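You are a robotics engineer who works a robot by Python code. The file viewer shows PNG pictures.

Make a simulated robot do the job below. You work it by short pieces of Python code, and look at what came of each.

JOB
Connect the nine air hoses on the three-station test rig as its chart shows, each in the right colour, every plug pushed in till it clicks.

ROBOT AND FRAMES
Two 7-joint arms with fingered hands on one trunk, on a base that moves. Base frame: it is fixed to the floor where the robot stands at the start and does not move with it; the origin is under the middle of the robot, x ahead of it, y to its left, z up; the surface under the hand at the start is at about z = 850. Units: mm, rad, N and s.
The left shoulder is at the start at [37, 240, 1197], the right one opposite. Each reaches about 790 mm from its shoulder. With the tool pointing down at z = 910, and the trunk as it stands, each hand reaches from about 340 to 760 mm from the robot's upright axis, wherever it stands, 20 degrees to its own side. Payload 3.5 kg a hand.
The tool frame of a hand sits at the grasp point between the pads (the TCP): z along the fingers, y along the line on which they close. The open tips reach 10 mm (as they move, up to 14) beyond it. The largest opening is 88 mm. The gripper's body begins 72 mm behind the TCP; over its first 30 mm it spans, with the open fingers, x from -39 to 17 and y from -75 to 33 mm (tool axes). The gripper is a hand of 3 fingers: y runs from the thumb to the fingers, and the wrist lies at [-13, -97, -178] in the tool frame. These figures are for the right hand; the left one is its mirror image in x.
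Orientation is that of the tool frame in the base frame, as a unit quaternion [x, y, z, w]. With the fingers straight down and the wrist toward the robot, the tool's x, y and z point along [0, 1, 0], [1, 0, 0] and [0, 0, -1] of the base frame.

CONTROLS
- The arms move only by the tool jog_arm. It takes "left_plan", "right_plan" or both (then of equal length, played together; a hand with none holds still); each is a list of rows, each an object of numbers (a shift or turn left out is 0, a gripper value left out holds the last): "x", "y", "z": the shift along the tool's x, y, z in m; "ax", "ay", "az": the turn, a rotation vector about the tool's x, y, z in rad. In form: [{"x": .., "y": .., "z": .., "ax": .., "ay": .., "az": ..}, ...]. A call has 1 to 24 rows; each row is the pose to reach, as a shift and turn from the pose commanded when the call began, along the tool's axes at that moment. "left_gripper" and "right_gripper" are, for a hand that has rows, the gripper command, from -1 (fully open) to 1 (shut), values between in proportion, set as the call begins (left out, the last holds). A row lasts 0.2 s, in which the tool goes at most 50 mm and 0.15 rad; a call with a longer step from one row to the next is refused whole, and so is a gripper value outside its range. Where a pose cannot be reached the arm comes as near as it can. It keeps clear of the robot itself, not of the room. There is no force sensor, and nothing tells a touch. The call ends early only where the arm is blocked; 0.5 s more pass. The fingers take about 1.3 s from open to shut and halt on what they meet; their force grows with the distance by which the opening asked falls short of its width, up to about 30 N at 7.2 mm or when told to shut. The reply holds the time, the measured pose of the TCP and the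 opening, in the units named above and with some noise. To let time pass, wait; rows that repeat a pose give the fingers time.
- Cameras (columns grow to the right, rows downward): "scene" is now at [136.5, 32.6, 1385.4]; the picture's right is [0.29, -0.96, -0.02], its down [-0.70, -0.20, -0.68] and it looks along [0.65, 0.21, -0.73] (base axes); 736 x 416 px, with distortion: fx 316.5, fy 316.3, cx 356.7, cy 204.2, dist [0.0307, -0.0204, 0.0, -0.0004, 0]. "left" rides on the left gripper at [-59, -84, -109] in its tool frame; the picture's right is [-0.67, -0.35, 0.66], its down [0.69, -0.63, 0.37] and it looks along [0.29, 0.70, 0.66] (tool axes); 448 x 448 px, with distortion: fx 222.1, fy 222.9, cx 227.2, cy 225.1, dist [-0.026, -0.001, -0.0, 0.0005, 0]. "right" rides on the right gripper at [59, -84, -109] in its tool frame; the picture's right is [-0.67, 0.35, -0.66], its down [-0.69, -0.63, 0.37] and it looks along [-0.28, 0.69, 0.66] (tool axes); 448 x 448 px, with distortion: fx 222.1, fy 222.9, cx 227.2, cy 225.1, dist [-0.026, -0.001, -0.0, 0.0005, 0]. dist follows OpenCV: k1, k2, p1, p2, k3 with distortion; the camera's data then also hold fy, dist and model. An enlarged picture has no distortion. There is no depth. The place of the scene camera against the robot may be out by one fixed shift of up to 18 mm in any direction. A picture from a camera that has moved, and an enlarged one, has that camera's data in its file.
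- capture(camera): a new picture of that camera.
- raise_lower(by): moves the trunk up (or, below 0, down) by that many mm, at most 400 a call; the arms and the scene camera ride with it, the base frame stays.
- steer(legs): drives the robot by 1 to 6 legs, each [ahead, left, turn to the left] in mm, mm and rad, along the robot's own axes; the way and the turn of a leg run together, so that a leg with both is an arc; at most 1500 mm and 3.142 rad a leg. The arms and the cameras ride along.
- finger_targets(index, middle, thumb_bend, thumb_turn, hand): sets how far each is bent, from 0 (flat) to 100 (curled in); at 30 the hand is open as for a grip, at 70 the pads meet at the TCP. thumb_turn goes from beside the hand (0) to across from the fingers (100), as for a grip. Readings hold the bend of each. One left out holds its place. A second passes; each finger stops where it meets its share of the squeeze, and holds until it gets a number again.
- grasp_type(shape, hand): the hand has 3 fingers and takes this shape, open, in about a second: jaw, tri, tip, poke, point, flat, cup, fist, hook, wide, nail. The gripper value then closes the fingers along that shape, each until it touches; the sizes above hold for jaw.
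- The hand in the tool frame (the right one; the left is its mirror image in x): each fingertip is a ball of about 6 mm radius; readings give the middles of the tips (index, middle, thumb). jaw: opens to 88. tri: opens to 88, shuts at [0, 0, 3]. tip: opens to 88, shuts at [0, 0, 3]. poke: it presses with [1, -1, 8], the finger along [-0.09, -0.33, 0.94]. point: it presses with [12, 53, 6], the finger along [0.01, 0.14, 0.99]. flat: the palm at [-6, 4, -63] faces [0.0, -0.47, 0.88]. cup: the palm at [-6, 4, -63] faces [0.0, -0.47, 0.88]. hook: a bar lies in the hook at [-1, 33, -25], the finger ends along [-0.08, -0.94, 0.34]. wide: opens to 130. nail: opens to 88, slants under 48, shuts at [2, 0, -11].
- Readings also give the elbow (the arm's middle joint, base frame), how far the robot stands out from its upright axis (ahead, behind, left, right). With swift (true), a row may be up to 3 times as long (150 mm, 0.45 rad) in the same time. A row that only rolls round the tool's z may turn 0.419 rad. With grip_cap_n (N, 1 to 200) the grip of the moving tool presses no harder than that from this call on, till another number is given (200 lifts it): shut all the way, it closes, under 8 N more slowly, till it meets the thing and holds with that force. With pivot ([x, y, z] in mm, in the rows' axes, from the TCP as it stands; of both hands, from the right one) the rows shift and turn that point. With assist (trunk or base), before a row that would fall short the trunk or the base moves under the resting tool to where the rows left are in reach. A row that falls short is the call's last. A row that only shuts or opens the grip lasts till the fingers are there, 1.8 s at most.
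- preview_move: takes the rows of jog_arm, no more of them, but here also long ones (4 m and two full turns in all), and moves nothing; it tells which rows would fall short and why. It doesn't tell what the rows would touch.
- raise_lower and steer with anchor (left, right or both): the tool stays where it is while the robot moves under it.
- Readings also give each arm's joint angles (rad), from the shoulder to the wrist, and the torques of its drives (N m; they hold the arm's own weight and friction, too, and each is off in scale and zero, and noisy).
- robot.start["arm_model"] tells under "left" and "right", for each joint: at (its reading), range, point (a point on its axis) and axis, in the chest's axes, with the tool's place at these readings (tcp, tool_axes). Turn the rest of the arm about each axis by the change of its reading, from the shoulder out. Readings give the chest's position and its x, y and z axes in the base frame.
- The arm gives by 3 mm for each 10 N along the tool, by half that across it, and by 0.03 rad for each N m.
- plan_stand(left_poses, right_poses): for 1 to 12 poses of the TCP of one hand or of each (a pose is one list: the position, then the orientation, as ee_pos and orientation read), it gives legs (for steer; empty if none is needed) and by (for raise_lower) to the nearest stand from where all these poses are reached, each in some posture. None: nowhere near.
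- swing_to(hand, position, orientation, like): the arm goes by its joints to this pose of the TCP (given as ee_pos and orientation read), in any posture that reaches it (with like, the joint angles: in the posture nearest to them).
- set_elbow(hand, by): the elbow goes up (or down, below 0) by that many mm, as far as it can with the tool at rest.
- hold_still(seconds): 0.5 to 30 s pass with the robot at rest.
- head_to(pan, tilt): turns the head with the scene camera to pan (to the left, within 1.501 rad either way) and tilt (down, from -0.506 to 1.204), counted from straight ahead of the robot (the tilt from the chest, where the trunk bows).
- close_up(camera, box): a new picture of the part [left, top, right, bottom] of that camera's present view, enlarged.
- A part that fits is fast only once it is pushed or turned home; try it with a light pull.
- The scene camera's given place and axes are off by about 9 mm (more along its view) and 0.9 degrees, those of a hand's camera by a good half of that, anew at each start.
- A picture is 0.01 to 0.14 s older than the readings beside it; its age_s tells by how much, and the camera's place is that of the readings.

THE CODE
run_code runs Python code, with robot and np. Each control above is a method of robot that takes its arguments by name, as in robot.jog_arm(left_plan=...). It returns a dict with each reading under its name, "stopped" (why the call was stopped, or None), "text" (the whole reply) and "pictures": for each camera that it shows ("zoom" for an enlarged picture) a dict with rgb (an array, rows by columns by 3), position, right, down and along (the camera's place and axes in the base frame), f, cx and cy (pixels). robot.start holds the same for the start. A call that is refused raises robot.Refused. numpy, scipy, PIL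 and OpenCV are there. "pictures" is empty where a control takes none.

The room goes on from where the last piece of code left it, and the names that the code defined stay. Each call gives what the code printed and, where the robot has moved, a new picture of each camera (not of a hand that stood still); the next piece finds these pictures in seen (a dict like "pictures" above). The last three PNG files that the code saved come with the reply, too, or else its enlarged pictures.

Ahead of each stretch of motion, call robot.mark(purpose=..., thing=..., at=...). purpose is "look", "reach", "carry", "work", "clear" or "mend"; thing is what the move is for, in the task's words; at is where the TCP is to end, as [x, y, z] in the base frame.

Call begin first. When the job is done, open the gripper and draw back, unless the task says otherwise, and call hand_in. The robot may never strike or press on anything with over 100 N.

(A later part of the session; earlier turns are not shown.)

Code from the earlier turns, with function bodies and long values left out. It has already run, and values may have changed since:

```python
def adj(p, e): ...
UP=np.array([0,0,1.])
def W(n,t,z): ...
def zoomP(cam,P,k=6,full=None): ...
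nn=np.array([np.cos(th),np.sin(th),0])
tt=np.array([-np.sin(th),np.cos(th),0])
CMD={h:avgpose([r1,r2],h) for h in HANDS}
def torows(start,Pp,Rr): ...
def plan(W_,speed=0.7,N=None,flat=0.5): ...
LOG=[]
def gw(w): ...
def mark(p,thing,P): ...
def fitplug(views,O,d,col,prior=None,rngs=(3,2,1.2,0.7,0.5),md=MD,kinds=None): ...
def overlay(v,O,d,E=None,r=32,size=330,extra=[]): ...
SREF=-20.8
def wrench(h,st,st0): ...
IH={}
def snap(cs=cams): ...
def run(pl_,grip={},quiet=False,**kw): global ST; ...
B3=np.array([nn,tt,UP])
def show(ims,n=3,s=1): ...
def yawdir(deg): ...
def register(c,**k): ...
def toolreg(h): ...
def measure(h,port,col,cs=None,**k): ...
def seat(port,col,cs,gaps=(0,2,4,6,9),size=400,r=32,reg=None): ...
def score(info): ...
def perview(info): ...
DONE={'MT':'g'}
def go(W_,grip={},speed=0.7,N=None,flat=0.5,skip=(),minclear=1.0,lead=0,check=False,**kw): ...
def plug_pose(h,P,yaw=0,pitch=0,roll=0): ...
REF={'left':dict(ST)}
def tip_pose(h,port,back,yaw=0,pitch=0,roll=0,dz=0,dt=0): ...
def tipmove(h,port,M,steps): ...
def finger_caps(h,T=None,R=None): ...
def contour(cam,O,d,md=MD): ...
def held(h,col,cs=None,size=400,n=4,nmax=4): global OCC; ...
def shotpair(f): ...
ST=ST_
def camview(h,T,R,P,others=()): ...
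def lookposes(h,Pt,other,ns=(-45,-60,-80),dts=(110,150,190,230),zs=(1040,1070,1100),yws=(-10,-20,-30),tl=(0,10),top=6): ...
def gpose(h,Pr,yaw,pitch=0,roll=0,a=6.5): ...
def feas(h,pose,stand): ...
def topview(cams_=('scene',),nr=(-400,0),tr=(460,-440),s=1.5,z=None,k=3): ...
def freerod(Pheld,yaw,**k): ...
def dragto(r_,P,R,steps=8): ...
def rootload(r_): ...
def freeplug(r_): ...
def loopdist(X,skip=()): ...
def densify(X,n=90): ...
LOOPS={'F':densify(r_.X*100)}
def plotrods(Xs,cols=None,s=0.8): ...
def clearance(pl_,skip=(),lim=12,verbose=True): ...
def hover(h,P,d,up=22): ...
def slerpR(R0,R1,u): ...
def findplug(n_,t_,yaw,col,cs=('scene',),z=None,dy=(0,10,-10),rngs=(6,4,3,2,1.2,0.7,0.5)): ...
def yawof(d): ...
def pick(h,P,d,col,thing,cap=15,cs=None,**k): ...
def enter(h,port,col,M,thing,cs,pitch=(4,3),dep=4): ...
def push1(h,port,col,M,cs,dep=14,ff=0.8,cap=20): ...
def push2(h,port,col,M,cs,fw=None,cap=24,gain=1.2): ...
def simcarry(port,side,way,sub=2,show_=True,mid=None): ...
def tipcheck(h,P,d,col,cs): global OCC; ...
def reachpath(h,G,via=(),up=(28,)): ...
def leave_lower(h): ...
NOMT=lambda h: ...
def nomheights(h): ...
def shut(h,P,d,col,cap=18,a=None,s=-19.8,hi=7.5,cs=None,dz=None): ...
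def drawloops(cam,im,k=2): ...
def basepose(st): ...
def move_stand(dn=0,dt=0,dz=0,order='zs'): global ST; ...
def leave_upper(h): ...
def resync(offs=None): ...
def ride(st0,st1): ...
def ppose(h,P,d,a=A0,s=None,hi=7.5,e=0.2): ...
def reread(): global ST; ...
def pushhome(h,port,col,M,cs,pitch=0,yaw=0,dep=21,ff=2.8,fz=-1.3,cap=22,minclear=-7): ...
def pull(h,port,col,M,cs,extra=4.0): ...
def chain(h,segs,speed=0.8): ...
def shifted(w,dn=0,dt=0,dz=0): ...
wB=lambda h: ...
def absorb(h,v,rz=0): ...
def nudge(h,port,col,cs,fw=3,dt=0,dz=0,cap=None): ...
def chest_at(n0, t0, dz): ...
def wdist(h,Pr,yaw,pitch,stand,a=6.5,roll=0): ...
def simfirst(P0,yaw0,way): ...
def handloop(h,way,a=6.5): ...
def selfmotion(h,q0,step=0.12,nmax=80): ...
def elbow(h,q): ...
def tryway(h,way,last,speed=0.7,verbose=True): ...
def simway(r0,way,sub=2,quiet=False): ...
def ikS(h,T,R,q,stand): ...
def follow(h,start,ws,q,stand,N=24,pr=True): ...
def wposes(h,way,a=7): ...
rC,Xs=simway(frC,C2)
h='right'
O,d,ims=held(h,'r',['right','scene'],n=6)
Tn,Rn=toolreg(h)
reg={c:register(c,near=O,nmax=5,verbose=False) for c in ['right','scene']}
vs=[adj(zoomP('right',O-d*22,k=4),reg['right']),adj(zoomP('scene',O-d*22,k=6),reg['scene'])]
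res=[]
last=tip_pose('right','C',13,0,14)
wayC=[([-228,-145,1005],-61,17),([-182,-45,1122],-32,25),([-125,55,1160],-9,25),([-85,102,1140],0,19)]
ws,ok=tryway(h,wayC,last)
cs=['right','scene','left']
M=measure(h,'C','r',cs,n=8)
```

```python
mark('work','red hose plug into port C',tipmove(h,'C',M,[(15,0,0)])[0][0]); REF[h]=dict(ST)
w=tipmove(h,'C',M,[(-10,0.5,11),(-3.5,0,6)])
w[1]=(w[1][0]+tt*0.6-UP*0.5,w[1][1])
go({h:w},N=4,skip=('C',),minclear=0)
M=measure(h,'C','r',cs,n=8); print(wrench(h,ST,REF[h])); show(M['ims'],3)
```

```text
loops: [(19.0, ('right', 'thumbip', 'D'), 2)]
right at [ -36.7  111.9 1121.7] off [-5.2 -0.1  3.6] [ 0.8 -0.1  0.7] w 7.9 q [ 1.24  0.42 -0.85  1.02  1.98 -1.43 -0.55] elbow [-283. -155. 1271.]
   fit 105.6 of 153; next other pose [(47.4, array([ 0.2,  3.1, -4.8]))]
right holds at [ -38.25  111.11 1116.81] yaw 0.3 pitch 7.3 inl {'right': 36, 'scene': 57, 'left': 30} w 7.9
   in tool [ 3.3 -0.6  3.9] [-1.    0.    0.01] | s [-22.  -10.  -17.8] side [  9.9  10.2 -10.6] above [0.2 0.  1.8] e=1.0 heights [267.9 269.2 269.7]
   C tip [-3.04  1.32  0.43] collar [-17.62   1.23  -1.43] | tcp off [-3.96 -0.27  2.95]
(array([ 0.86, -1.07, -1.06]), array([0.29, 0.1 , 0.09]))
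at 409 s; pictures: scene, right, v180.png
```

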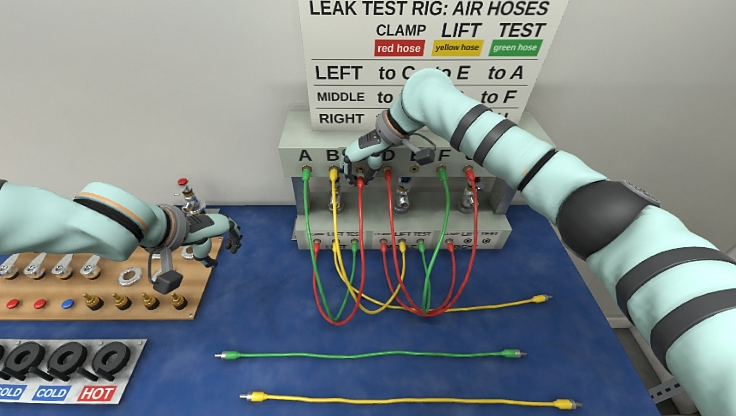

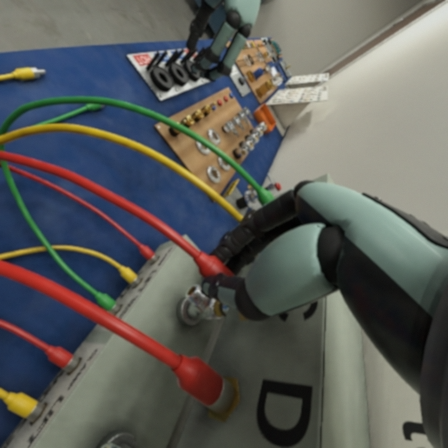

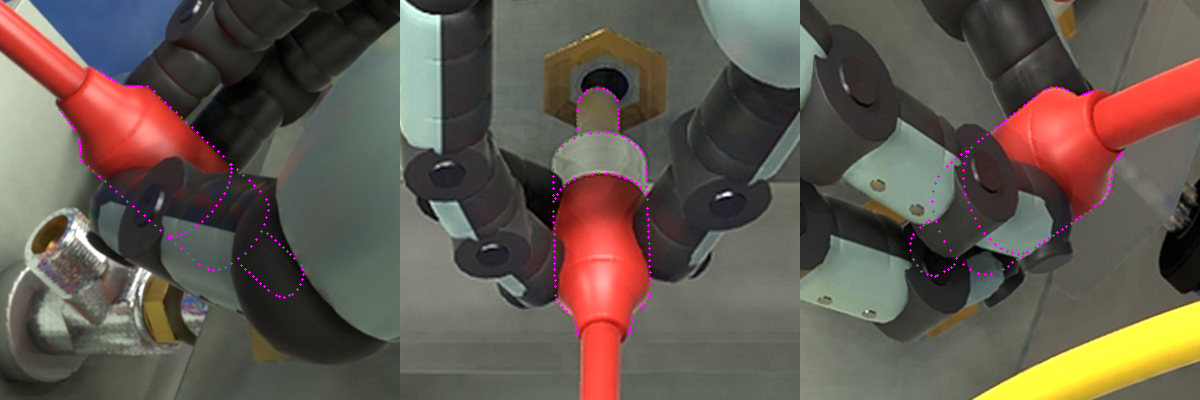

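```python
w=tipmove(h,'C',M,[(-1.5,0,6),(4.5,0,4)])
w=[(T+tt*0.6-UP*0.2,R) for T,R in w]
go({h:w},N=3,flat=0.5,skip=('C',),minclear=0)
M=measure(h,'C','r',cs,n=8); print(wrench(h,ST,REF[h])); show(M['ims'],3)
w=tipmove(h,'C',M,[(7,0,2.5),(14,0,1.5),(22,0,1.5)]); print(clearance(plan({h:w},N=6),('C',)))
print(robot.preview_move(right_plan=torows(CMD[h],*plan({h:w},N=6)[h]))['text'][:200])
```

```text
clearance: [(8.4, ('right', 'pip', 'beam'), 3), (8.8, ('right', 'palm', 'beam'), 3), (9.0, ('right', 'tip', 'beam'), 3), (11.4, ('right', 'thumbbase', 'beam'), 3)]
   loops: [(20.0, ('right', 'thumbip', 'D'), 1)]
right at [ -28.9  111.1 1124.1] off [-5.  -0.4  4.8] [ 0.6 -0.   0.6] w 7.9 q [ 1.29  0.37 -0.84  0.87  2.05 -1.49 -0.57] elbow [-275. -135. 1282.]
   fit 87.6 of 150; next other pose [(44.2, array([-3.9,  3. ,  9.1]))]
right holds at [ -32.05  110.2  1118.85] yaw -0.1 pitch 3.8 inl {'right': 40, 'scene': 32, 'left': 28} w 7.9
   in tool [ 3.5 -0.6  4. ] [-1.    0.    0.01] | s [-21.8  -9.8 -17.6] side [  9.8  10.1 -10.6] above [0.4 0.2 2. ] e=1.2 heights [270.2 270.8 271.8]
   C tip [3.37 0.17 0.33] collar [-11.3    0.18  -0.65] | tcp off [-4.9  -0.75  3.8 ]
(array([-2.49, -2.07, -0.36]), array([ 0.5 , -0.18, -0.05]))
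   clearance: [(-8.4, ('right', 'thumbbase', 'beam'), 6), (-8.0, ('right', 'pip', 'beam'), 5), (-6.0, ('right', 'tip', 'beam'), 5), (-1.6, ('right', 'thumbip', 'beam'), 6), (1.5, ('right', 'palm', 'beam'), 6), (5.6, ('right', 'knuckle', 'beam'), 5)]
-8.41923017356406
every row is in reach
right fingertips at the last pose, as now bent (base frame): [[563.0, 360.0, 1121.0], [574.0, 366.0, 1121.0], [575.0, 343.0, 1122.0]]
at 410 s; pictures: scene, right, v181.png
```

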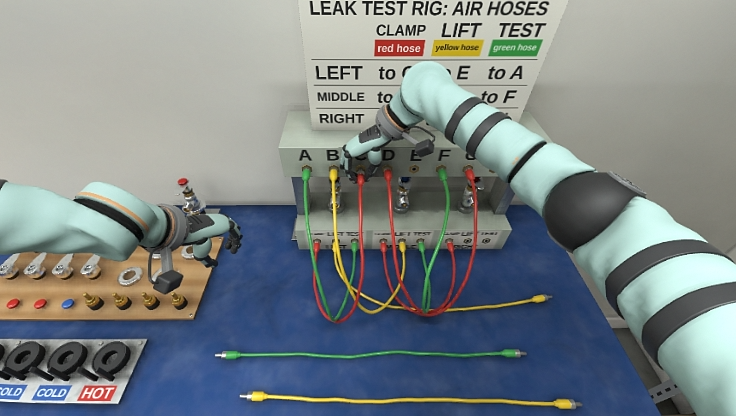

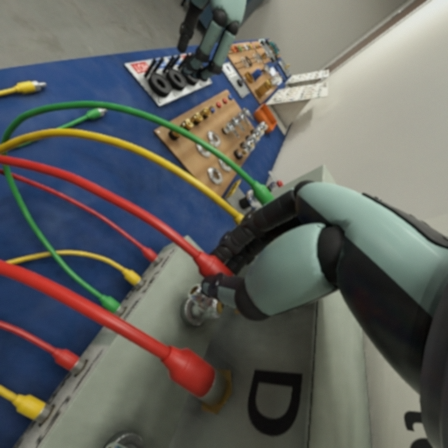

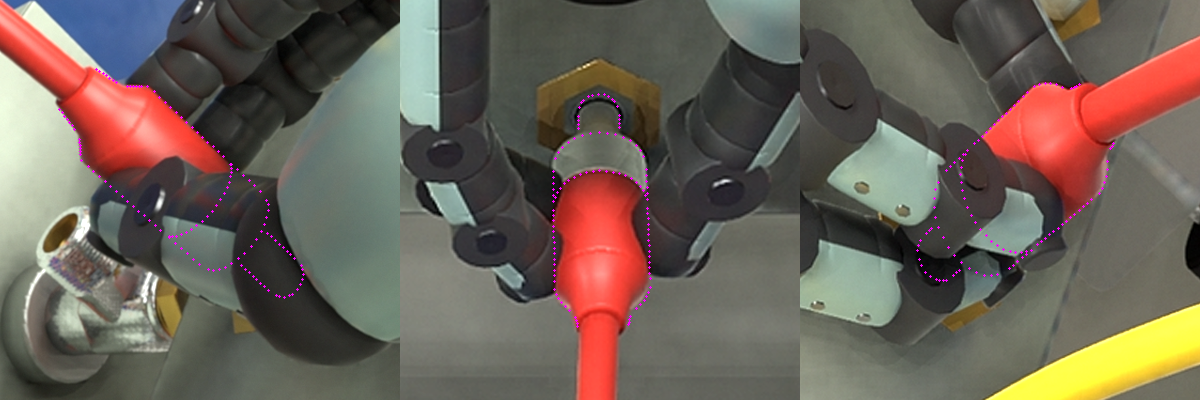

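```python
M=pushhome(h,'C','r',M,cs,pitch=1.5,yaw=0,dep=22,ff=1.2,fz=-1.2,cap=26,minclear=-10); show(M['ims'],3)
```

```text
clearance: [(-9.0, ('right', 'thumbbase', 'beam'), 6), (-8.0, ('right', 'pip', 'beam'), 5), (-6.0, ('right', 'tip', 'beam'), 5), (-1.6, ('right', 'thumbip', 'beam'), 6), (0.3, ('right', 'palm', 'beam'), 6), (4.4, ('right', 'knuckle', 'beam'), 6)]
   loops: [(18.9, ('right', 'thumbip', 'D'), 6)]
right at [ -15.6  111.1 1125.6] off [-10.4   1.    6.5] [ 0.7 -0.1  0.6] w 7.9 q [ 1.38  0.25 -0.8   0.54  2.11 -1.57 -0.72] elbow [-274.  -94. 1303.]
   fit 106.8 of 152; next other pose [(42.7, array([ 0.2, -2.1,  7.6]))]
right holds at [ -22.91  111.04 1120.77] yaw -2.3 pitch 0.5 inl {'right': 46, 'scene': 40, 'left': 32} w 7.9
   in tool [ 7.1 -0.5  4. ] [-1.   -0.04  0.03] | s [-18.7  -6.3 -16.8] side [  9.8  10.7 -10.3] above [0.4 1.  2.4] e=1.5 heights [272.3 272.9 274. ]
   C tip [12.56 -0.36  0.23] collar [-2.13  0.22  0.09] | tcp off [-10.78   1.48   5.91]
   force [-16.9  -0.2   1.5] [0.42 0.16 0.2 ]
at 412 s; pictures: scene, right, left, v182.png
```

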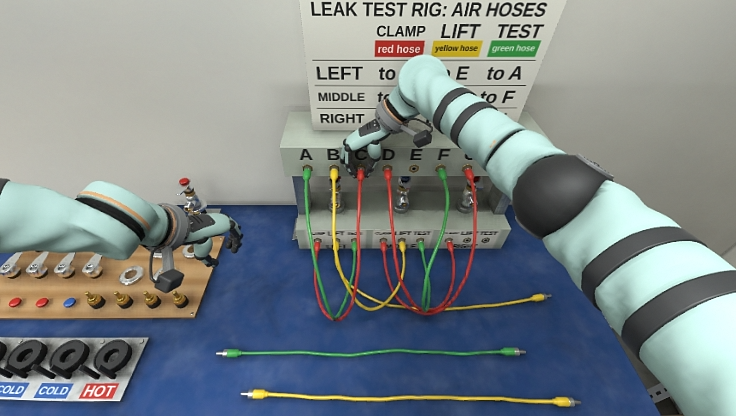

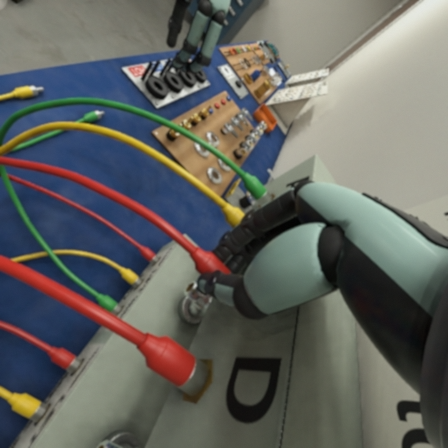

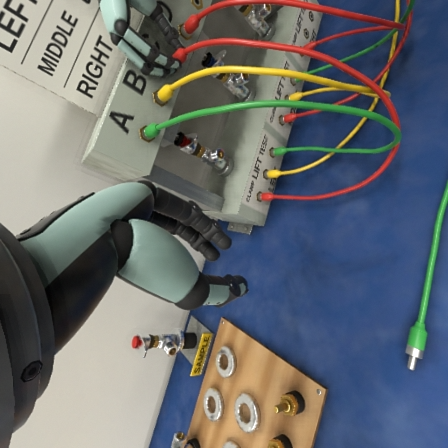

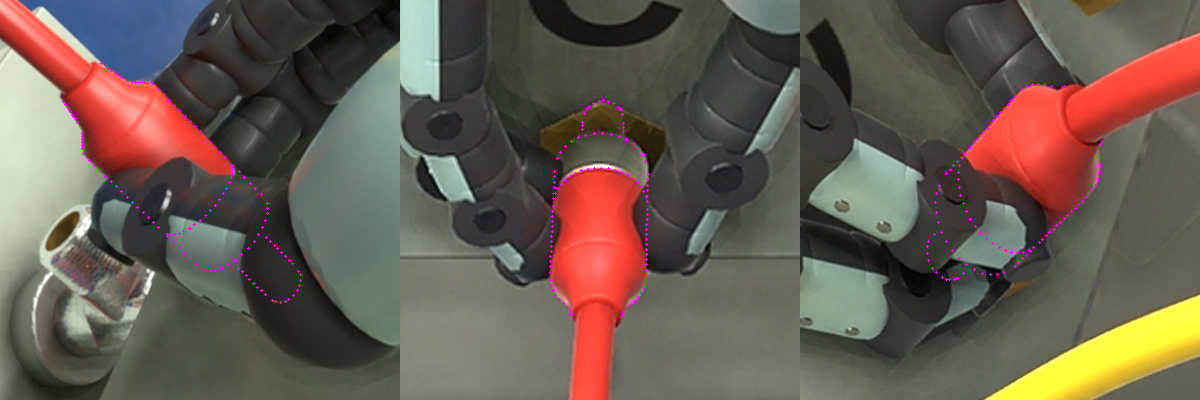

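```python
M=nudge(h,'C','r',cs,fw=2.2,dt=-2.2,dz=-1.0,cap=29); show(M['ims'],3)
```

```text
clearance: [(-11.4, ('right', 'thumbbase', 'beam'), 2), (-8.0, ('right', 'pip', 'beam'), 1), (-6.0, ('right', 'tip', 'beam'), 1), (-3.8, ('right', 'thumbip', 'beam'), 2), (-0.7, ('right', 'palm', 'beam'), 2), (3.4, ('right', 'knuckle', 'beam'), 2)]
   loops: [(16.6, ('right', 'thumbip', 'D'), 2)]
right at [ -14.4  110.9 1125.8] off [-11.5   3.    7.7] [ 0.6 -0.3  1. ] w 8.2 q [ 1.39  0.24 -0.79  0.5   2.11 -1.58 -0.74] elbow [-273.  -93. 1306.]
   fit 100.0 of 145; next other pose []
right holds at [ -20.48  110.41 1120.24] yaw -1.3 pitch 1.5 inl {'right': 47, 'scene': 33, 'left': 32} w 8.2
   in tool [ 6.7 -0.3  3.6] [-1.   -0.03  0.01] | s [-20.6  -4.  -17. ] side [  9.5  10.8 -11.1] above [-0.3  0.1  2. ] e=0.9 heights [270.9 271.8 273.1]
   C tip [14.99 -0.37  0.27] collar [ 0.3  -0.04 -0.1 ] | tcp off [-10.97   2.85   5.95]
   force [-18.9   1.3   2.6] [ 0.36 -0.04  0.31]
at 413 s; pictures: scene, v183.png
```

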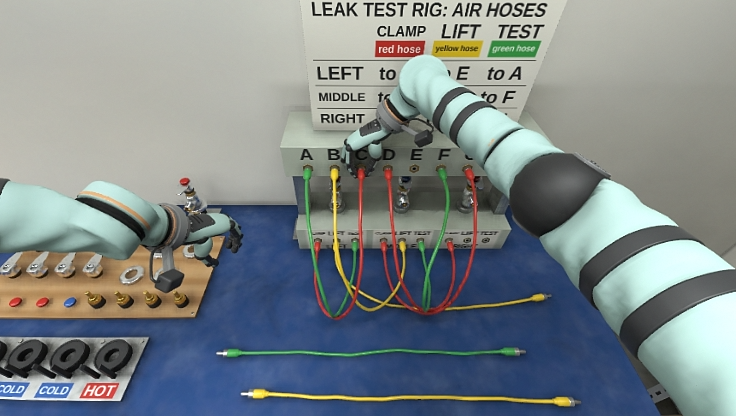

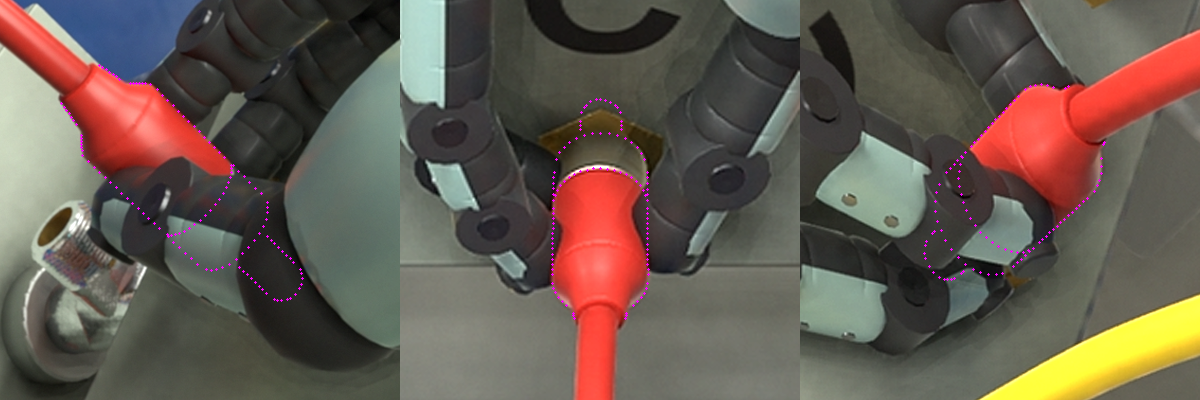

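```python
T0,R0=CMD[h]
mark('work','red hose plug in port C (light pull)',T0-nn*18)
go({h:[(T0-nn*13.5+tt*2.0+UP*1.0,R0)]},N=2,flat=0.5,minclear=-12,skip=('C',))
M=measure(h,'C','r',cs,n=4); print(wrench(h,ST,REF[h]))
Py,dy_,ims=findplug(-147.7,-300.6,-78.8,'y',('scene',))
show(M['ims']+ims,4)
```

```text
clearance: [(-7.1, ('right', 'pip', 'beam'), 1), (-5.0, ('right', 'thumbbase', 'beam'), 1), (-5.0, ('right', 'tip', 'beam'), 1), (0.3, ('right', 'palm', 'beam'), 1), (3.0, ('right', 'thumbip', 'beam'), 1), (3.9, ('right', 'knuckle', 'beam'), 1)]
   loops: [(17.7, ('right', 'thumbip', 'D'), 1)]
right at [ -17.4  110.4 1123.9] off [-0.9  0.6  4.8] [ 0.7 -0.1  0.7] w 8.2 q [ 1.34  0.3  -0.81  0.7   2.09 -1.56 -0.63] elbow [-275. -113. 1291.]
   fit 80.8 of 138; next other pose [(60.6, array([ 0. ,  2. , -2.8]))]
right holds at [ -20.29  109.78 1119.77] yaw -0.1 pitch 1.9 inl {'right': 41, 'scene': 16, 'left': 29} w 8.2
   in tool [ 4.2 -0.7  3.1] [-1. -0.  0.] | s [-22.8  -6.1 -17.9] side [  9.9  10.1 -10.5] above [-0.8  0.4  1.3] e=0.4 heights [269.9 271.7 271.9]
   C tip [15.19 -0.27  0.07] collar [ 0.5  -0.24 -0.42] | tcp off [0.25 0.56 3.88]
(array([ 5.23, -0.18,  4.93]), array([ 0.42, -0.06,  0.04]))
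plug at [-147.3  -300.77  856.35] yaw -79.0 pitch 0.5 inl [98] / 114
at 413 s; pictures: scene, left, v184.png
```

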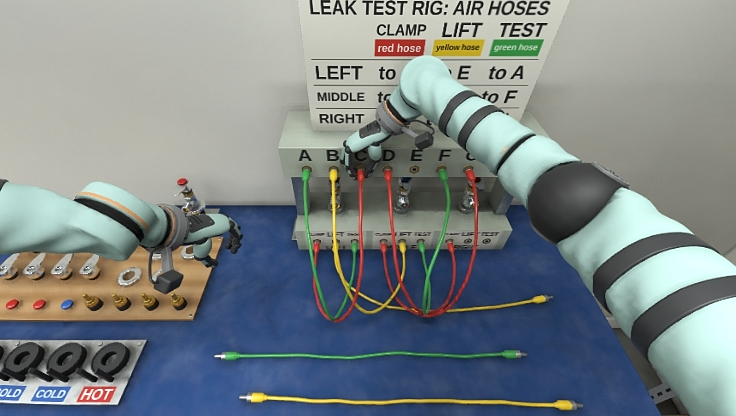

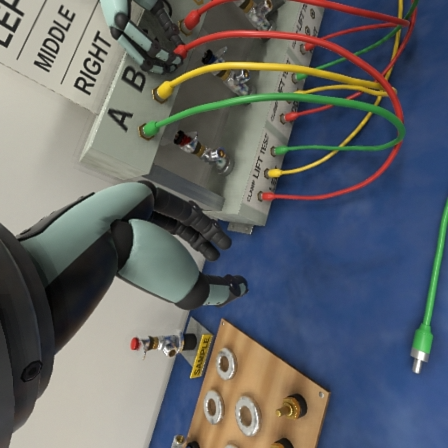

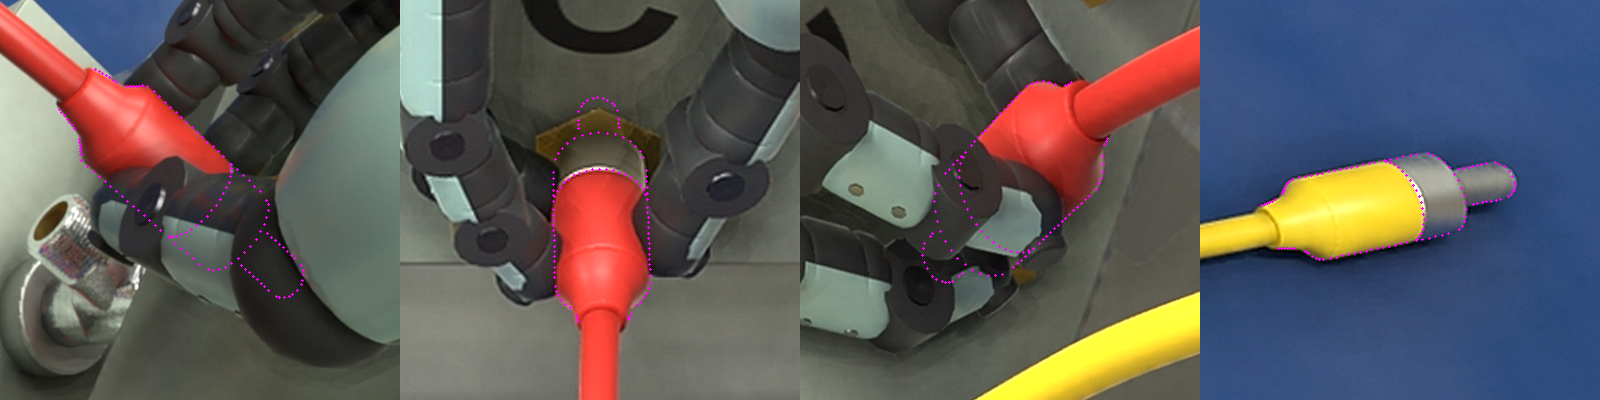

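```python
DONE['C']='r'; LOOPS['C']=densify(rC.X*100)
Py=W(-147.5,-300.7,856.5); dy_=yawdir(-78.9)
GR_=ppose(h,Py,dy_,a=np.radians(8),s=-18.6); GR_=(GR_[0]+nn*0.8,GR_[1])
T0,R0=CMD[h]
wr=[(T0+UP*22-nn*12,R0)]+wposes(h,[([-85,75,1178],-3,3),([-125,-110,1172],-20,3),([-140,-255,1030],-58,1)],7)+[(GR_[0]+UP*45,GR_[1]),(GR_[0]+UP*16,GR_[1]),GR_]
pl_=plan({h:wr},speed=0.88); print(len(pl_[h][0]))
mark('reach','yellow hose, free plug (for port E)',GR_[0])
go({h:wr},grip={h:gw(24)},N=22,flat=0.6,lead=2,skip=('C',),minclear=-2.5)
Py2,dy2,L,side,ims=tipcheck(h,Py,dy_,'y',['right','scene']); print(B3@(toolreg(h)[0]-CMD[h][0]),nomheights(h))
s_=seat('C','r',['scene','left'])
show(ims+s_[3],4)
```

```text
21
   clearance: [(-0.3, ('right', 'pip', 'beam'), 1), (1.7, ('right', 'thumbbase', 'beam'), 1), (1.7, ('right', 'tip', 'beam'), 1), (2.8, ('right', 'palm', 'beam'), 1), (5.9, ('right', 'knuckle', 'beam'), 1), (9.7, ('right', 'thumbip', 'beam'), 1)]
   loops: [(18.8, ('right', 'thumbip', 'D'), 1)]
right at [-146.3 -302.   861.2] off [-0.7  0.2  0.2] [0.7 0.1 0.8] w 22.3 q [ 0.26  0.98 -0.64  1.4   0.92 -0.64  0.38] elbow [-502. -356. 1165.]
plug at [-147.57 -300.3   856.52] yaw -78.8 pitch -0.5 inl [26, 72] / 148
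   in tool [ 2.  -0.5  3.9] [-0.99 -0.01  0.13] | s [-23.8 -10.  -18.1] side [ 18.6  18.9 -18.5] above [-0.1  2.6  2.1] e=1.5 heights [ 7.4 10.   9.4]
[-1.16  0.62 -0.38] [ 7.77 10.24  9.82]
SEAT C gap 0.43 side [ 0.02 -0.08] yaw,pitch [0.2 1.5] inl [63, 61]
at 420 s; pictures: scene, right, v185.png
```

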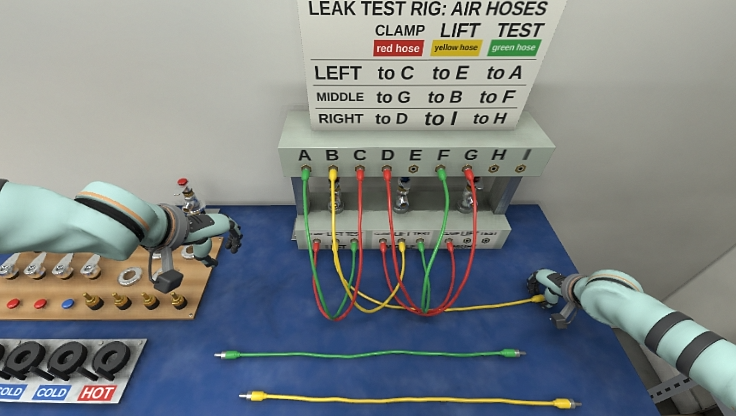

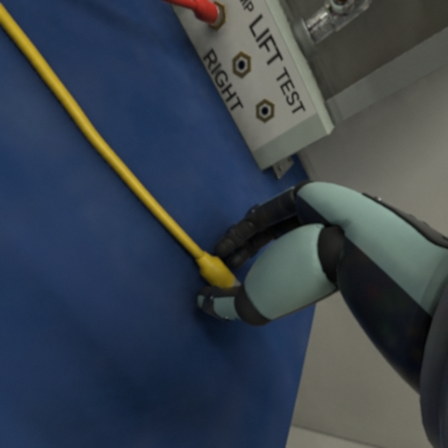

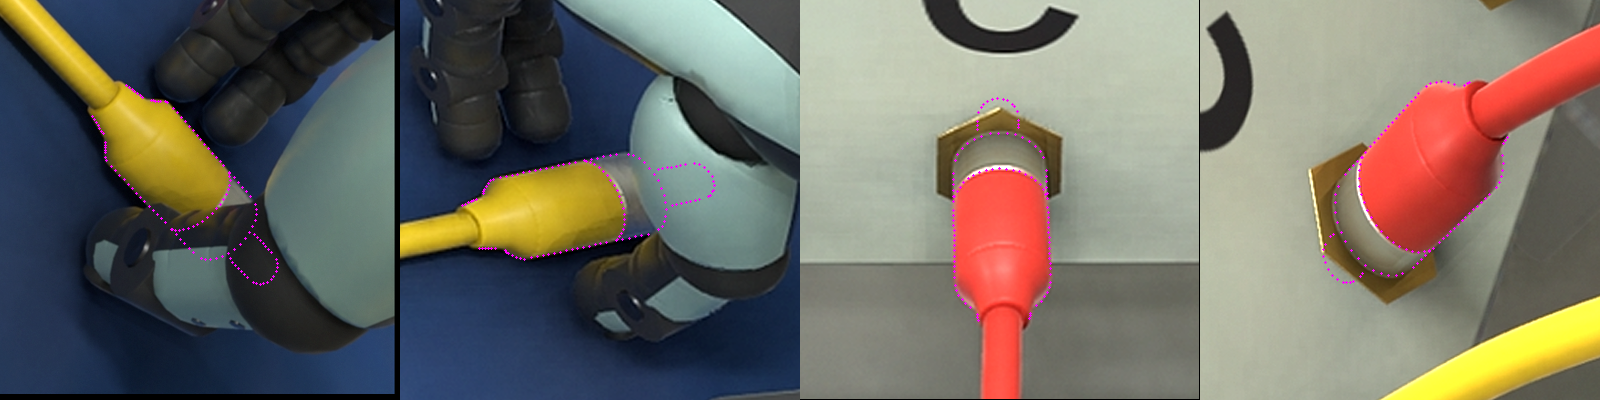

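```python
r=shut('right',Py2,dy2,'y',cap=23,s=-19,cs=['right','scene'])
print(ST['right_bend'],wrench('right',ST,LOG[-2]))
Pi,di=IH[h]; tips=np.array(ST['right_fingertips'])
okgrip=abs(Pi[1]+1.5)<2.5 and Pi[2]<5.3 and ST['right_width']<13
print(okgrip)
if okgrip:
    IH[h]=(np.array([2.2,-1.4,4.2]),np.array([-0.99,0.0,0.14]))
    last=tip_pose('right','E',13,0,12)
    mark('carry','yellow hose plug to port E',last[0])
    go({h:[plug_pose(h,W(-150,-299,866),-79.5,1.5),plug_pose(h,W(-175,-291,882),-81,3),plug_pose(h,W(-230,-243,918),-77,7)]},N=7,lead=1,minclear=-5)
    O,d,ims=held(h,'y',['right','scene'],n=6); print(np.array(ST['right_fingertips']))
    show(ims,2)
else: show(r[-1],2)
```

```text
correct along 0.0 side 0.0 dz -0.2
right at [-146.2 -302.1  861.2] off [-0.6  0.2  0.4] [0.7 0.1 0.4] w 8.3 q [ 0.26  0.98 -0.64  1.4   0.92 -0.64  0.38] elbow [-502. -356. 1165.]
   fit 65.4 of 121; next other pose [(62.6, array([ 4.1,  0.2, -5.1]))]
right holds at [-147.61 -299.94  856.89] yaw -84.6 pitch 7.8 inl {'right': 41, 'scene': 30} w 8.3
   in tool [ 2.3 -0.6  3.5] [-0.99 -0.11 -0.01] | s [-24.9  -9.9 -17.3] side [ 11.6  12.1 -10.4] above [-0.2  0.1  1.3] e=0.6 heights [7.3 9.5 9.4]
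   tips [[5.1, 11.3, 3.7], [-9.8, 10.2, 3.3], [0.0, -11.4, 2.1]] [ 7.8 10.2  9.8]
[66.0, 66.0, 66.0, 100.0] (array([ 5.37, -1.15, -3.4 ]), array([0.09, 0.27, 0.14]))
True
right at [-230.6 -245.7  922.6] off [-2.2 -2.  -0. ] [0.5 0.1 0.4] w 6.4 q [-0.03  1.04 -0.47  2.    0.62 -1.06  0.8 ] elbow [-572. -375. 1168.]
   fit 66.1 of 99; next other pose [(56.5, array([-2.3, -0.2,  2.9]))]
right holds at [-229.77 -244.28  917.46] yaw -78.1 pitch 4.8 inl {'right': 40, 'scene': 33} w 6.4
   in tool [ 1.9 -0.2  4.3] [-0.99 -0.02  0.16] | s [-23.1  -9.7 -18. ] side [ 10.1  10.6 -10.4] above [0.  2.9 3. ] e=2.0 heights [68.3 72.2 71.5]
[[  3.9  10.    3.9]
 [ -9.8  10.2   3.3]
 [ -1.1 -10.6   1.8]]
at 424 s; pictures: scene, right, v186.png
```

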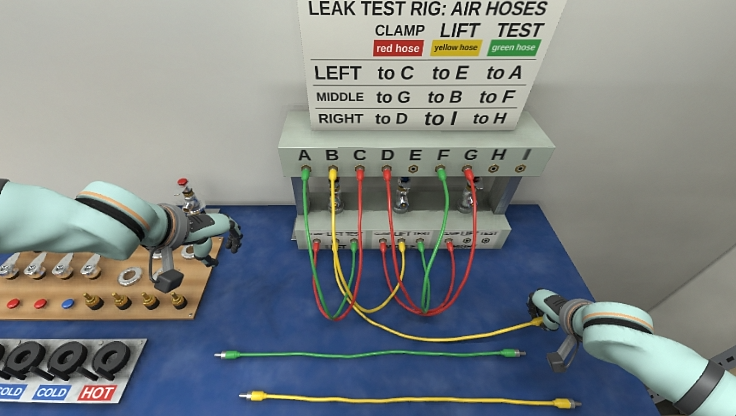

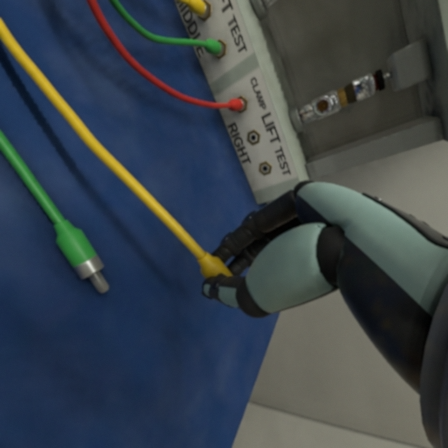

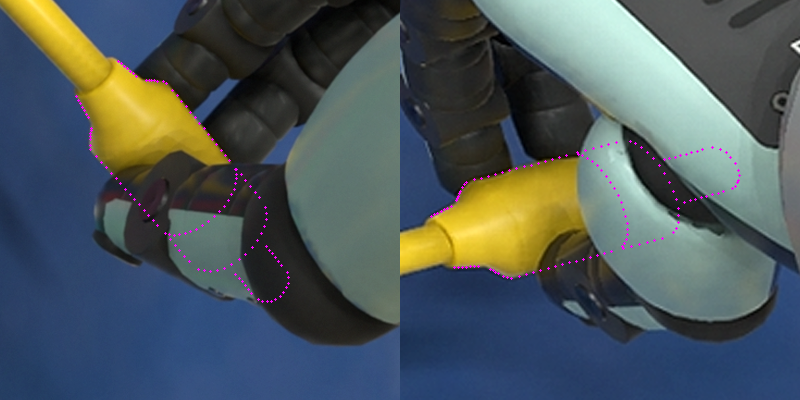

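```python
IH[h]=(np.array([2.0,-0.8,4.3]),np.array([-0.99,-0.01,0.14]))
last=tip_pose('right','E',11,0,12,dz=-2)
wayE=[([-220,-160,1020],-50,16),([-167,-65,1125],-20,23),([-105,-8,1146],-3,20)]
ws,ok=tryway(h,wayE,last); assert ok
mark('carry','yellow hose plug to port E',last[0])
go({h:ws},speed=0.62,flat=0.55,grip={h:1},grip_cap_n=24)
cs=['right','scene']
M=measure(h,'E','y',cs,n=8); show(M['ims'],3)
```

```text
19 rows; mine True [ 1.03  0.74 -0.81  1.41  1.87 -1.28 -0.67] | every row is in reach
   loops: [(17.8, ('right', 'thumbip', 'F'), 21)]
right at [ -48.2    0.6 1118.7] off [-2.9 -0.2  2.5] [ 0.8 -0.2  0.6] w 6.8 q [ 1.01  0.76 -0.78  1.45  1.88 -1.28 -0.67] elbow [-327. -269. 1246.]
   fit 70.1 of 92; next other pose [(44.4, array([-1.1, -4.3,  4.4]))]
right holds at [ -49.39    0.32 1112.49] yaw 4.5 pitch 6.5 inl {'right': 25, 'scene': 56} w 6.8
   in tool [ 2.6 -0.3  4.6] [-0.97  0.06  0.24] | s [-23.9  -9.1 -19.8] side [  9.4   9.9 -11.1] above [0.9 4.4 2.3] e=2.2 heights [263.8 268.9 265.9]
   E tip [-14.23   3.09  -4.39] collar [-28.79   1.94  -6.05] | tcp off [-3.18 -0.2   1.48]
at 428 s; pictures: scene, right, v187.png
```

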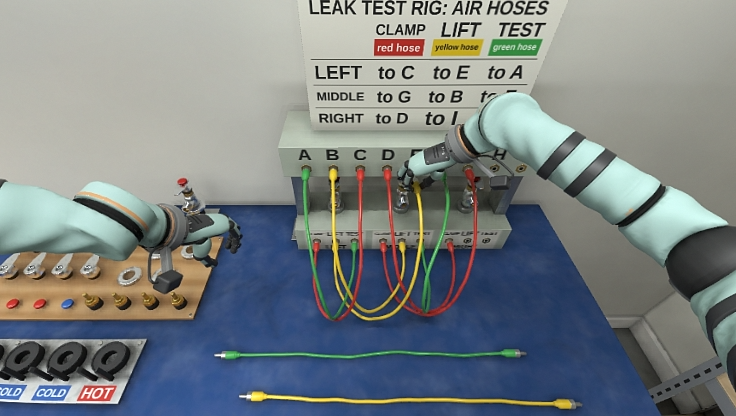

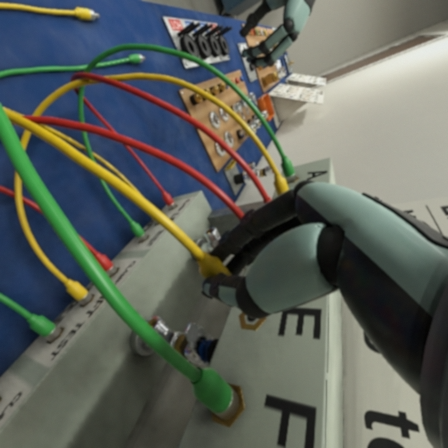

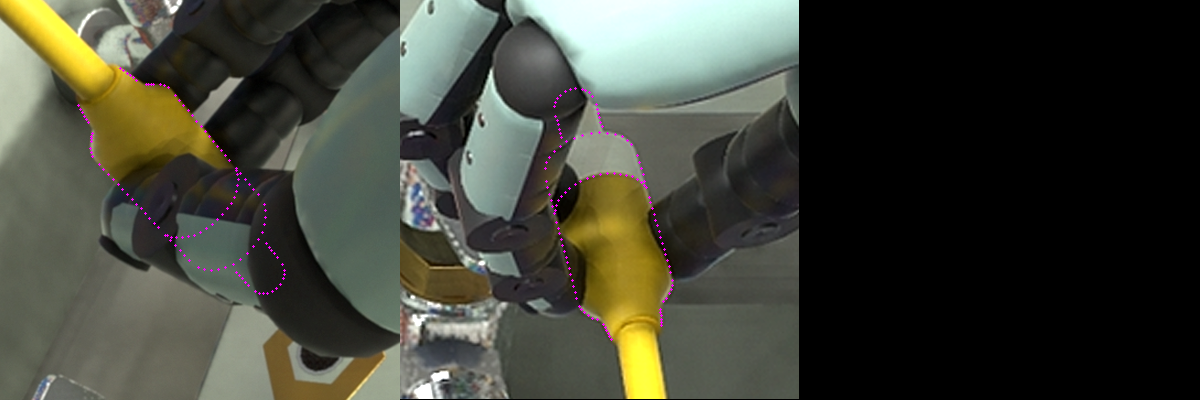

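```python
mark('work','yellow hose plug into port E',tipmove(h,'E',M,[(15,0,0)])[0][0]); REF[h]=dict(ST)
w=tipmove(h,'E',M,[(-3.5,2,4.5)])
w[0]=(w[0][0]+tt*1.0,w[0][1])
go({h:w},N=3,skip=('E',),minclear=0)
M=measure(h,'E','y',cs,n=8); print(wrench(h,ST,REF[h])); show(M['ims'],2)
```

```text
loops: [(18.4, ('right', 'thumbip', 'F'), 1)]
right at [ -38.     0.1 1122.5] off [-3.4 -0.1  0.7] [ 0.6 -0.2  0.4] w 5.8 q [ 1.06  0.74 -0.8   1.38  1.9  -1.31 -0.63] elbow [-319. -259. 1259.]
   fit 85.4 of 117; next other pose [(49.4, array([ 0.5,  2.1, -2.7]))]
right holds at [ -39.56    1.96 1117.69] yaw -8.0 pitch 7.0 inl {'right': 40, 'scene': 57} w 5.8
   in tool [3.6 0.5 4.6] [-0.98 -0.11  0.19] | s [-23.5  -9.8 -18.4] side [ 11.4   9.8 -10.2] above [-0.   5.1  3.2] e=2.5 heights [268.8 275.4 271.6]
   E tip [-4.67 -2.92  1.14] collar [-19.12  -0.9   -0.65] | tcp off [-3.    1.18  1.38]
(array([-0.82, -0.47, -0.15]), array([ 0.09, -0.08, -0.11]))
at 430 s; pictures: scene, right, v188.png
```

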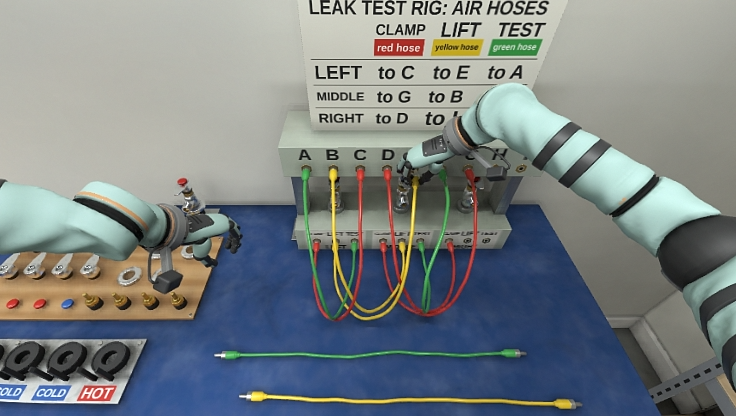

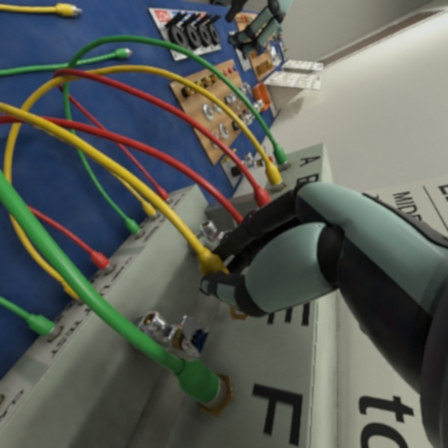

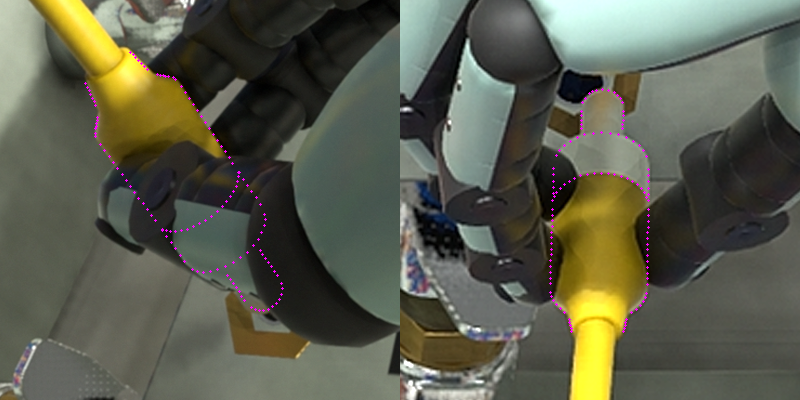

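```python
w=tipmove(h,'E',M,[(-1.8,-6,5.5)])
w[0]=(w[0][0]-tt*0.3,w[0][1])
go({h:w},N=2,skip=('E',),minclear=0)
M=measure(h,'E','y',cs,n=8); print(wrench(h,ST,REF[h])); show(M['ims'],2)
```

```text
right at [ -35.1    1.1 1123.1] off [-3.3 -0.6  1.6] [ 0.5 -0.3  0.3] w 6.6 q [ 1.08  0.72 -0.79  1.32  1.96 -1.35 -0.67] elbow [-315. -250. 1258.]
   fit 74.6 of 93; next other pose [(44.6, array([-0.7, -5.3,  5.8]))]
right holds at [ -36.02    1.05 1118.63] yaw 5.4 pitch 3.0 inl {'right': 35, 'scene': 47} w 6.6
   in tool [ 2.3 -0.1  4.4] [-0.97  0.09  0.24] | s [-22.1  -9.9 -18.6] side [ 10.    9.3 -10. ] above [-0.1  5.   2.9] e=2.3 heights [269.2 275.  272.7]
   E tip [-0.73  4.41 -0.39] collar [-15.34   3.02  -1.16] | tcp off [-3.24 -0.61  2.  ]
(array([-1.6 , -1.67, -0.38]), array([ 0.31, -0.42, -0.19]))
at 431 s; pictures: scene, v189.png
```

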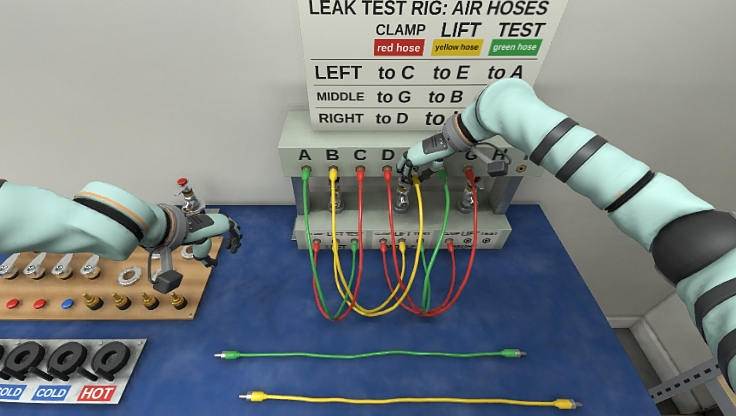

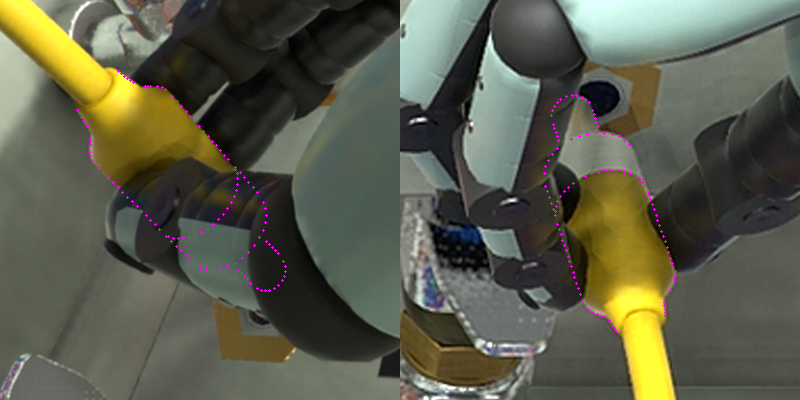

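```python
ims=[]
for k in range(4):
    r=robot.capture(camera='right'); z=zoomP('right',M['O']-M['d']*22,k=4)
    ims.append(z['rgb']*1.4); print(r['text'][:60].replace('\n',' '),r['right_width'],r['right_bend'],r['right_fingertips'])
show(ims,4)
for l in LOG[-4:]: print(l['right_width'],l['right_bend'],l['right_fingertips'])
```

```text
Traceback (most recent call last):
  File "code279", line 4, in <module>
    ims.append(z['rgb']*1.4); print(r['text'][:60].replace('\n',' '),r['right_width'],r['right_bend'],r['right_fingertips'])
                                                                     ~^^^^^^^^^^^^^^^
KeyError: 'right_width'
at 431 s; pictures: 4106_zoom.png
```

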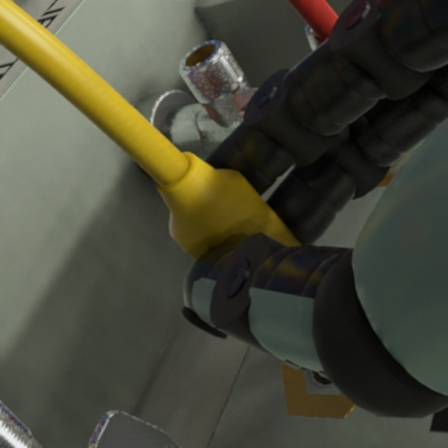

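```python
for l in LOG[-5:]: print(l.get('time'),l['right_width'],l['right_bend'],l['right_fingertips'])
snap(); M=measure(h,'E','y',cs,n=8); show(M['ims'],2)
print([k for k in LOG[-1] if not k.startswith(('left','right'))])
```

```text
None 8.3 [66.0, 66.0, 66.0, 100.0] [[5.1, 11.3, 3.7], [-9.8, 10.2, 3.3], [0.0, -11.4, 2.1]]
None 6.4 [66.0, 67.0, 66.0, 100.0] [[3.9, 10.0, 3.9], [-9.8, 10.2, 3.3], [-1.1, -10.6, 1.8]]
None 6.8 [67.0, 67.0, 66.0, 100.0] [[6.0, 8.9, 3.0], [-9.1, 10.3, 3.1], [0.4, -11.3, 2.6]]
None 5.8 [65.0, 68.0, 66.0, 100.0] [[4.9, 12.1, 4.1], [-9.2, 8.9, 1.7], [1.8, -10.0, 1.9]]
None 6.6 [66.0, 66.0, 66.0, 100.0] [[4.5, 9.7, 4.2], [-8.6, 10.2, 2.1], [-1.4, -9.8, 2.1]]
   fit 75.8 of 93; next other pose [(46.5, array([-0.7, -5. ,  5.7]))]
right holds at [ -36.01    1.08 1118.61] yaw 5.4 pitch 2.9 inl {'right': 32, 'scene': 53} w 6.6
   in tool [ 2.3 -0.   4.5] [-0.97  0.09  0.24] | s [-22.2  -9.9 -18.7] side [  9.9   9.2 -10.1] above [-0.   5.1  3. ] e=2.4 heights [269.3 275.  272.8]
   E tip [-0.72  4.44 -0.45] collar [-15.33   3.05  -1.2 ] | tcp off [-3.28 -0.65  2.08]
['stopped', 'text', 'clock', 'trunk travel left (down, up)', 'robot x, y, heading', 'stands out', 'chest position', 'chest axes', 'head pan, tilt']
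at 431 s; pictures: v190.png
```

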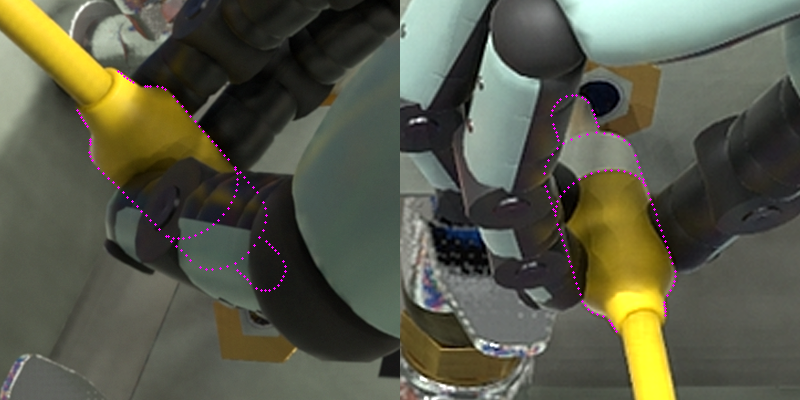

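```python
def wait(s=0.5):
    global ST
    ST=robot.hold_still(seconds=s); LOG.append({k:v for k,v in ST.items() if k!='pictures'}); snap()
for k in range(2):
    wait(0.5); print(ST['clock'],ST['right_bend'],ST['right_fingertips']); M=measure(h,'E','y',cs,n=6)
show(M['ims'],2)
```

```text
431.4 [66.0, 66.0, 66.0, 100.0] [[4.5, 9.7, 4.2], [-8.6, 10.2, 2.1], [-1.4, -9.7, 2.1]]
   fit 68.5 of 90; next other pose [(40.5, array([-0.6, -3.4,  6.5]))]
right holds at [ -36.08    1.05 1118.49] yaw 5.5 pitch 3.0 inl {'right': 29, 'scene': 47} w 6.6
   in tool [ 2.2 -0.   4.5] [-0.97  0.09  0.23] | s [-22.2 -10.  -18.7] side [  9.9   9.2 -10. ] above [-0.   5.1  3. ] e=2.4 heights [269.1 274.9 272.7]
   E tip [-0.79  4.42 -0.49] collar [-15.4    3.03  -1.27] | tcp off [-3.42 -0.66  1.95]
431.9 [66.0, 67.0, 66.0, 100.0] [[4.5, 9.7, 4.2], [-8.6, 10.6, 3.5], [-0.2, -9.3, 2.1]]
   fit 77.8 of 104; next other pose [(36.2, array([-2.8,  4.6,  6.1]))]
right holds at [ -36.65    1.11 1118.34] yaw 3.3 pitch 3.1 inl {'right': 38, 'scene': 52} w 6.5
   in tool [ 2.9 -0.1  4.5] [-0.97  0.05  0.23] | s [-22.   -9.4 -18.9] side [ 9.8 10.1 -9.4] above [0.  3.8 3. ] e=2.2 heights [269.2 273.6 272.3]
   E tip [-1.26  3.12 -0.62] collar [-15.91   2.28  -1.41] | tcp off [-3.37 -0.57  1.98]
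at 432 s; pictures: scene, v191.png
```

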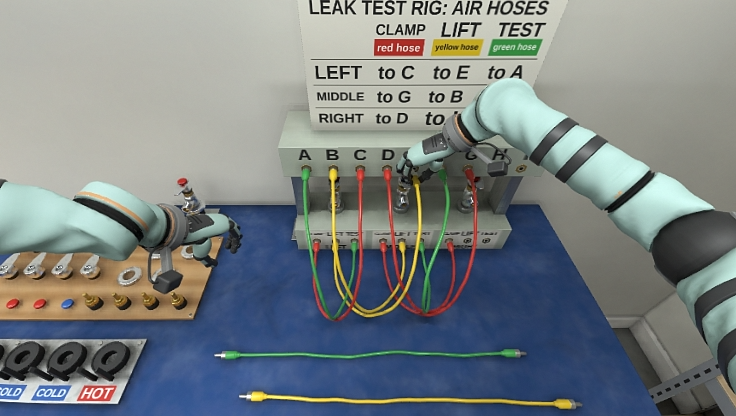

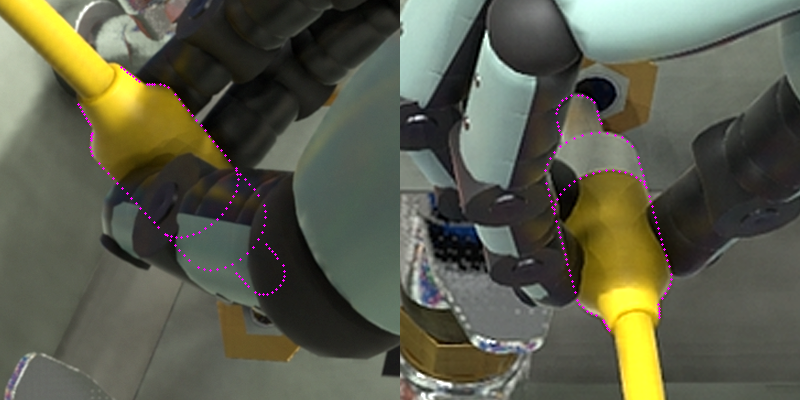

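```python
T0,R0=CMD[h]; a1=T0-tt*2.4+UP*0.5+nn*0.3
run({h:(np.array([a1,a1+nn*2.8-tt*0.2,a1+nn*5.2-tt*0.2]),np.array([R0]*3))})
M=measure(h,'E','y',cs,n=8); print(wrench(h,ST,REF[h])); show(M['ims'],2)
```

```text
right at [ -30.8   -1.2 1125. ] off [-4.5 -0.3  3. ] [ 0.5 -0.2  0.4] w 6.5 q [ 1.09  0.71 -0.79  1.29  1.97 -1.36 -0.69] elbow [-314. -248. 1260.]
   fit 69.9 of 110; next other pose [(61.4, array([-0.3, -1.4,  1.4]))]
right holds at [ -32.27   -1.47 1119.16] yaw 2.5 pitch 3.4 inl {'right': 38, 'scene': 41} w 6.5
   in tool [ 3.  -0.   4.7] [-0.97  0.04  0.23] | s [-22.   -9.4 -18.6] side [ 9.8 10.1 -9.4] above [0.3 4.  3.2] e=2.4 heights [270.2 274.7 273.4]
   E tip [3.13 0.07 0.37] collar [-11.53  -0.56  -0.49] | tcp off [-4.38 -0.6   2.54]
(array([-2.51, -0.45, -0.04]), array([ 0.1 , -0.24, -0.18]))
at 433 s; pictures: scene, right, v192.png
```

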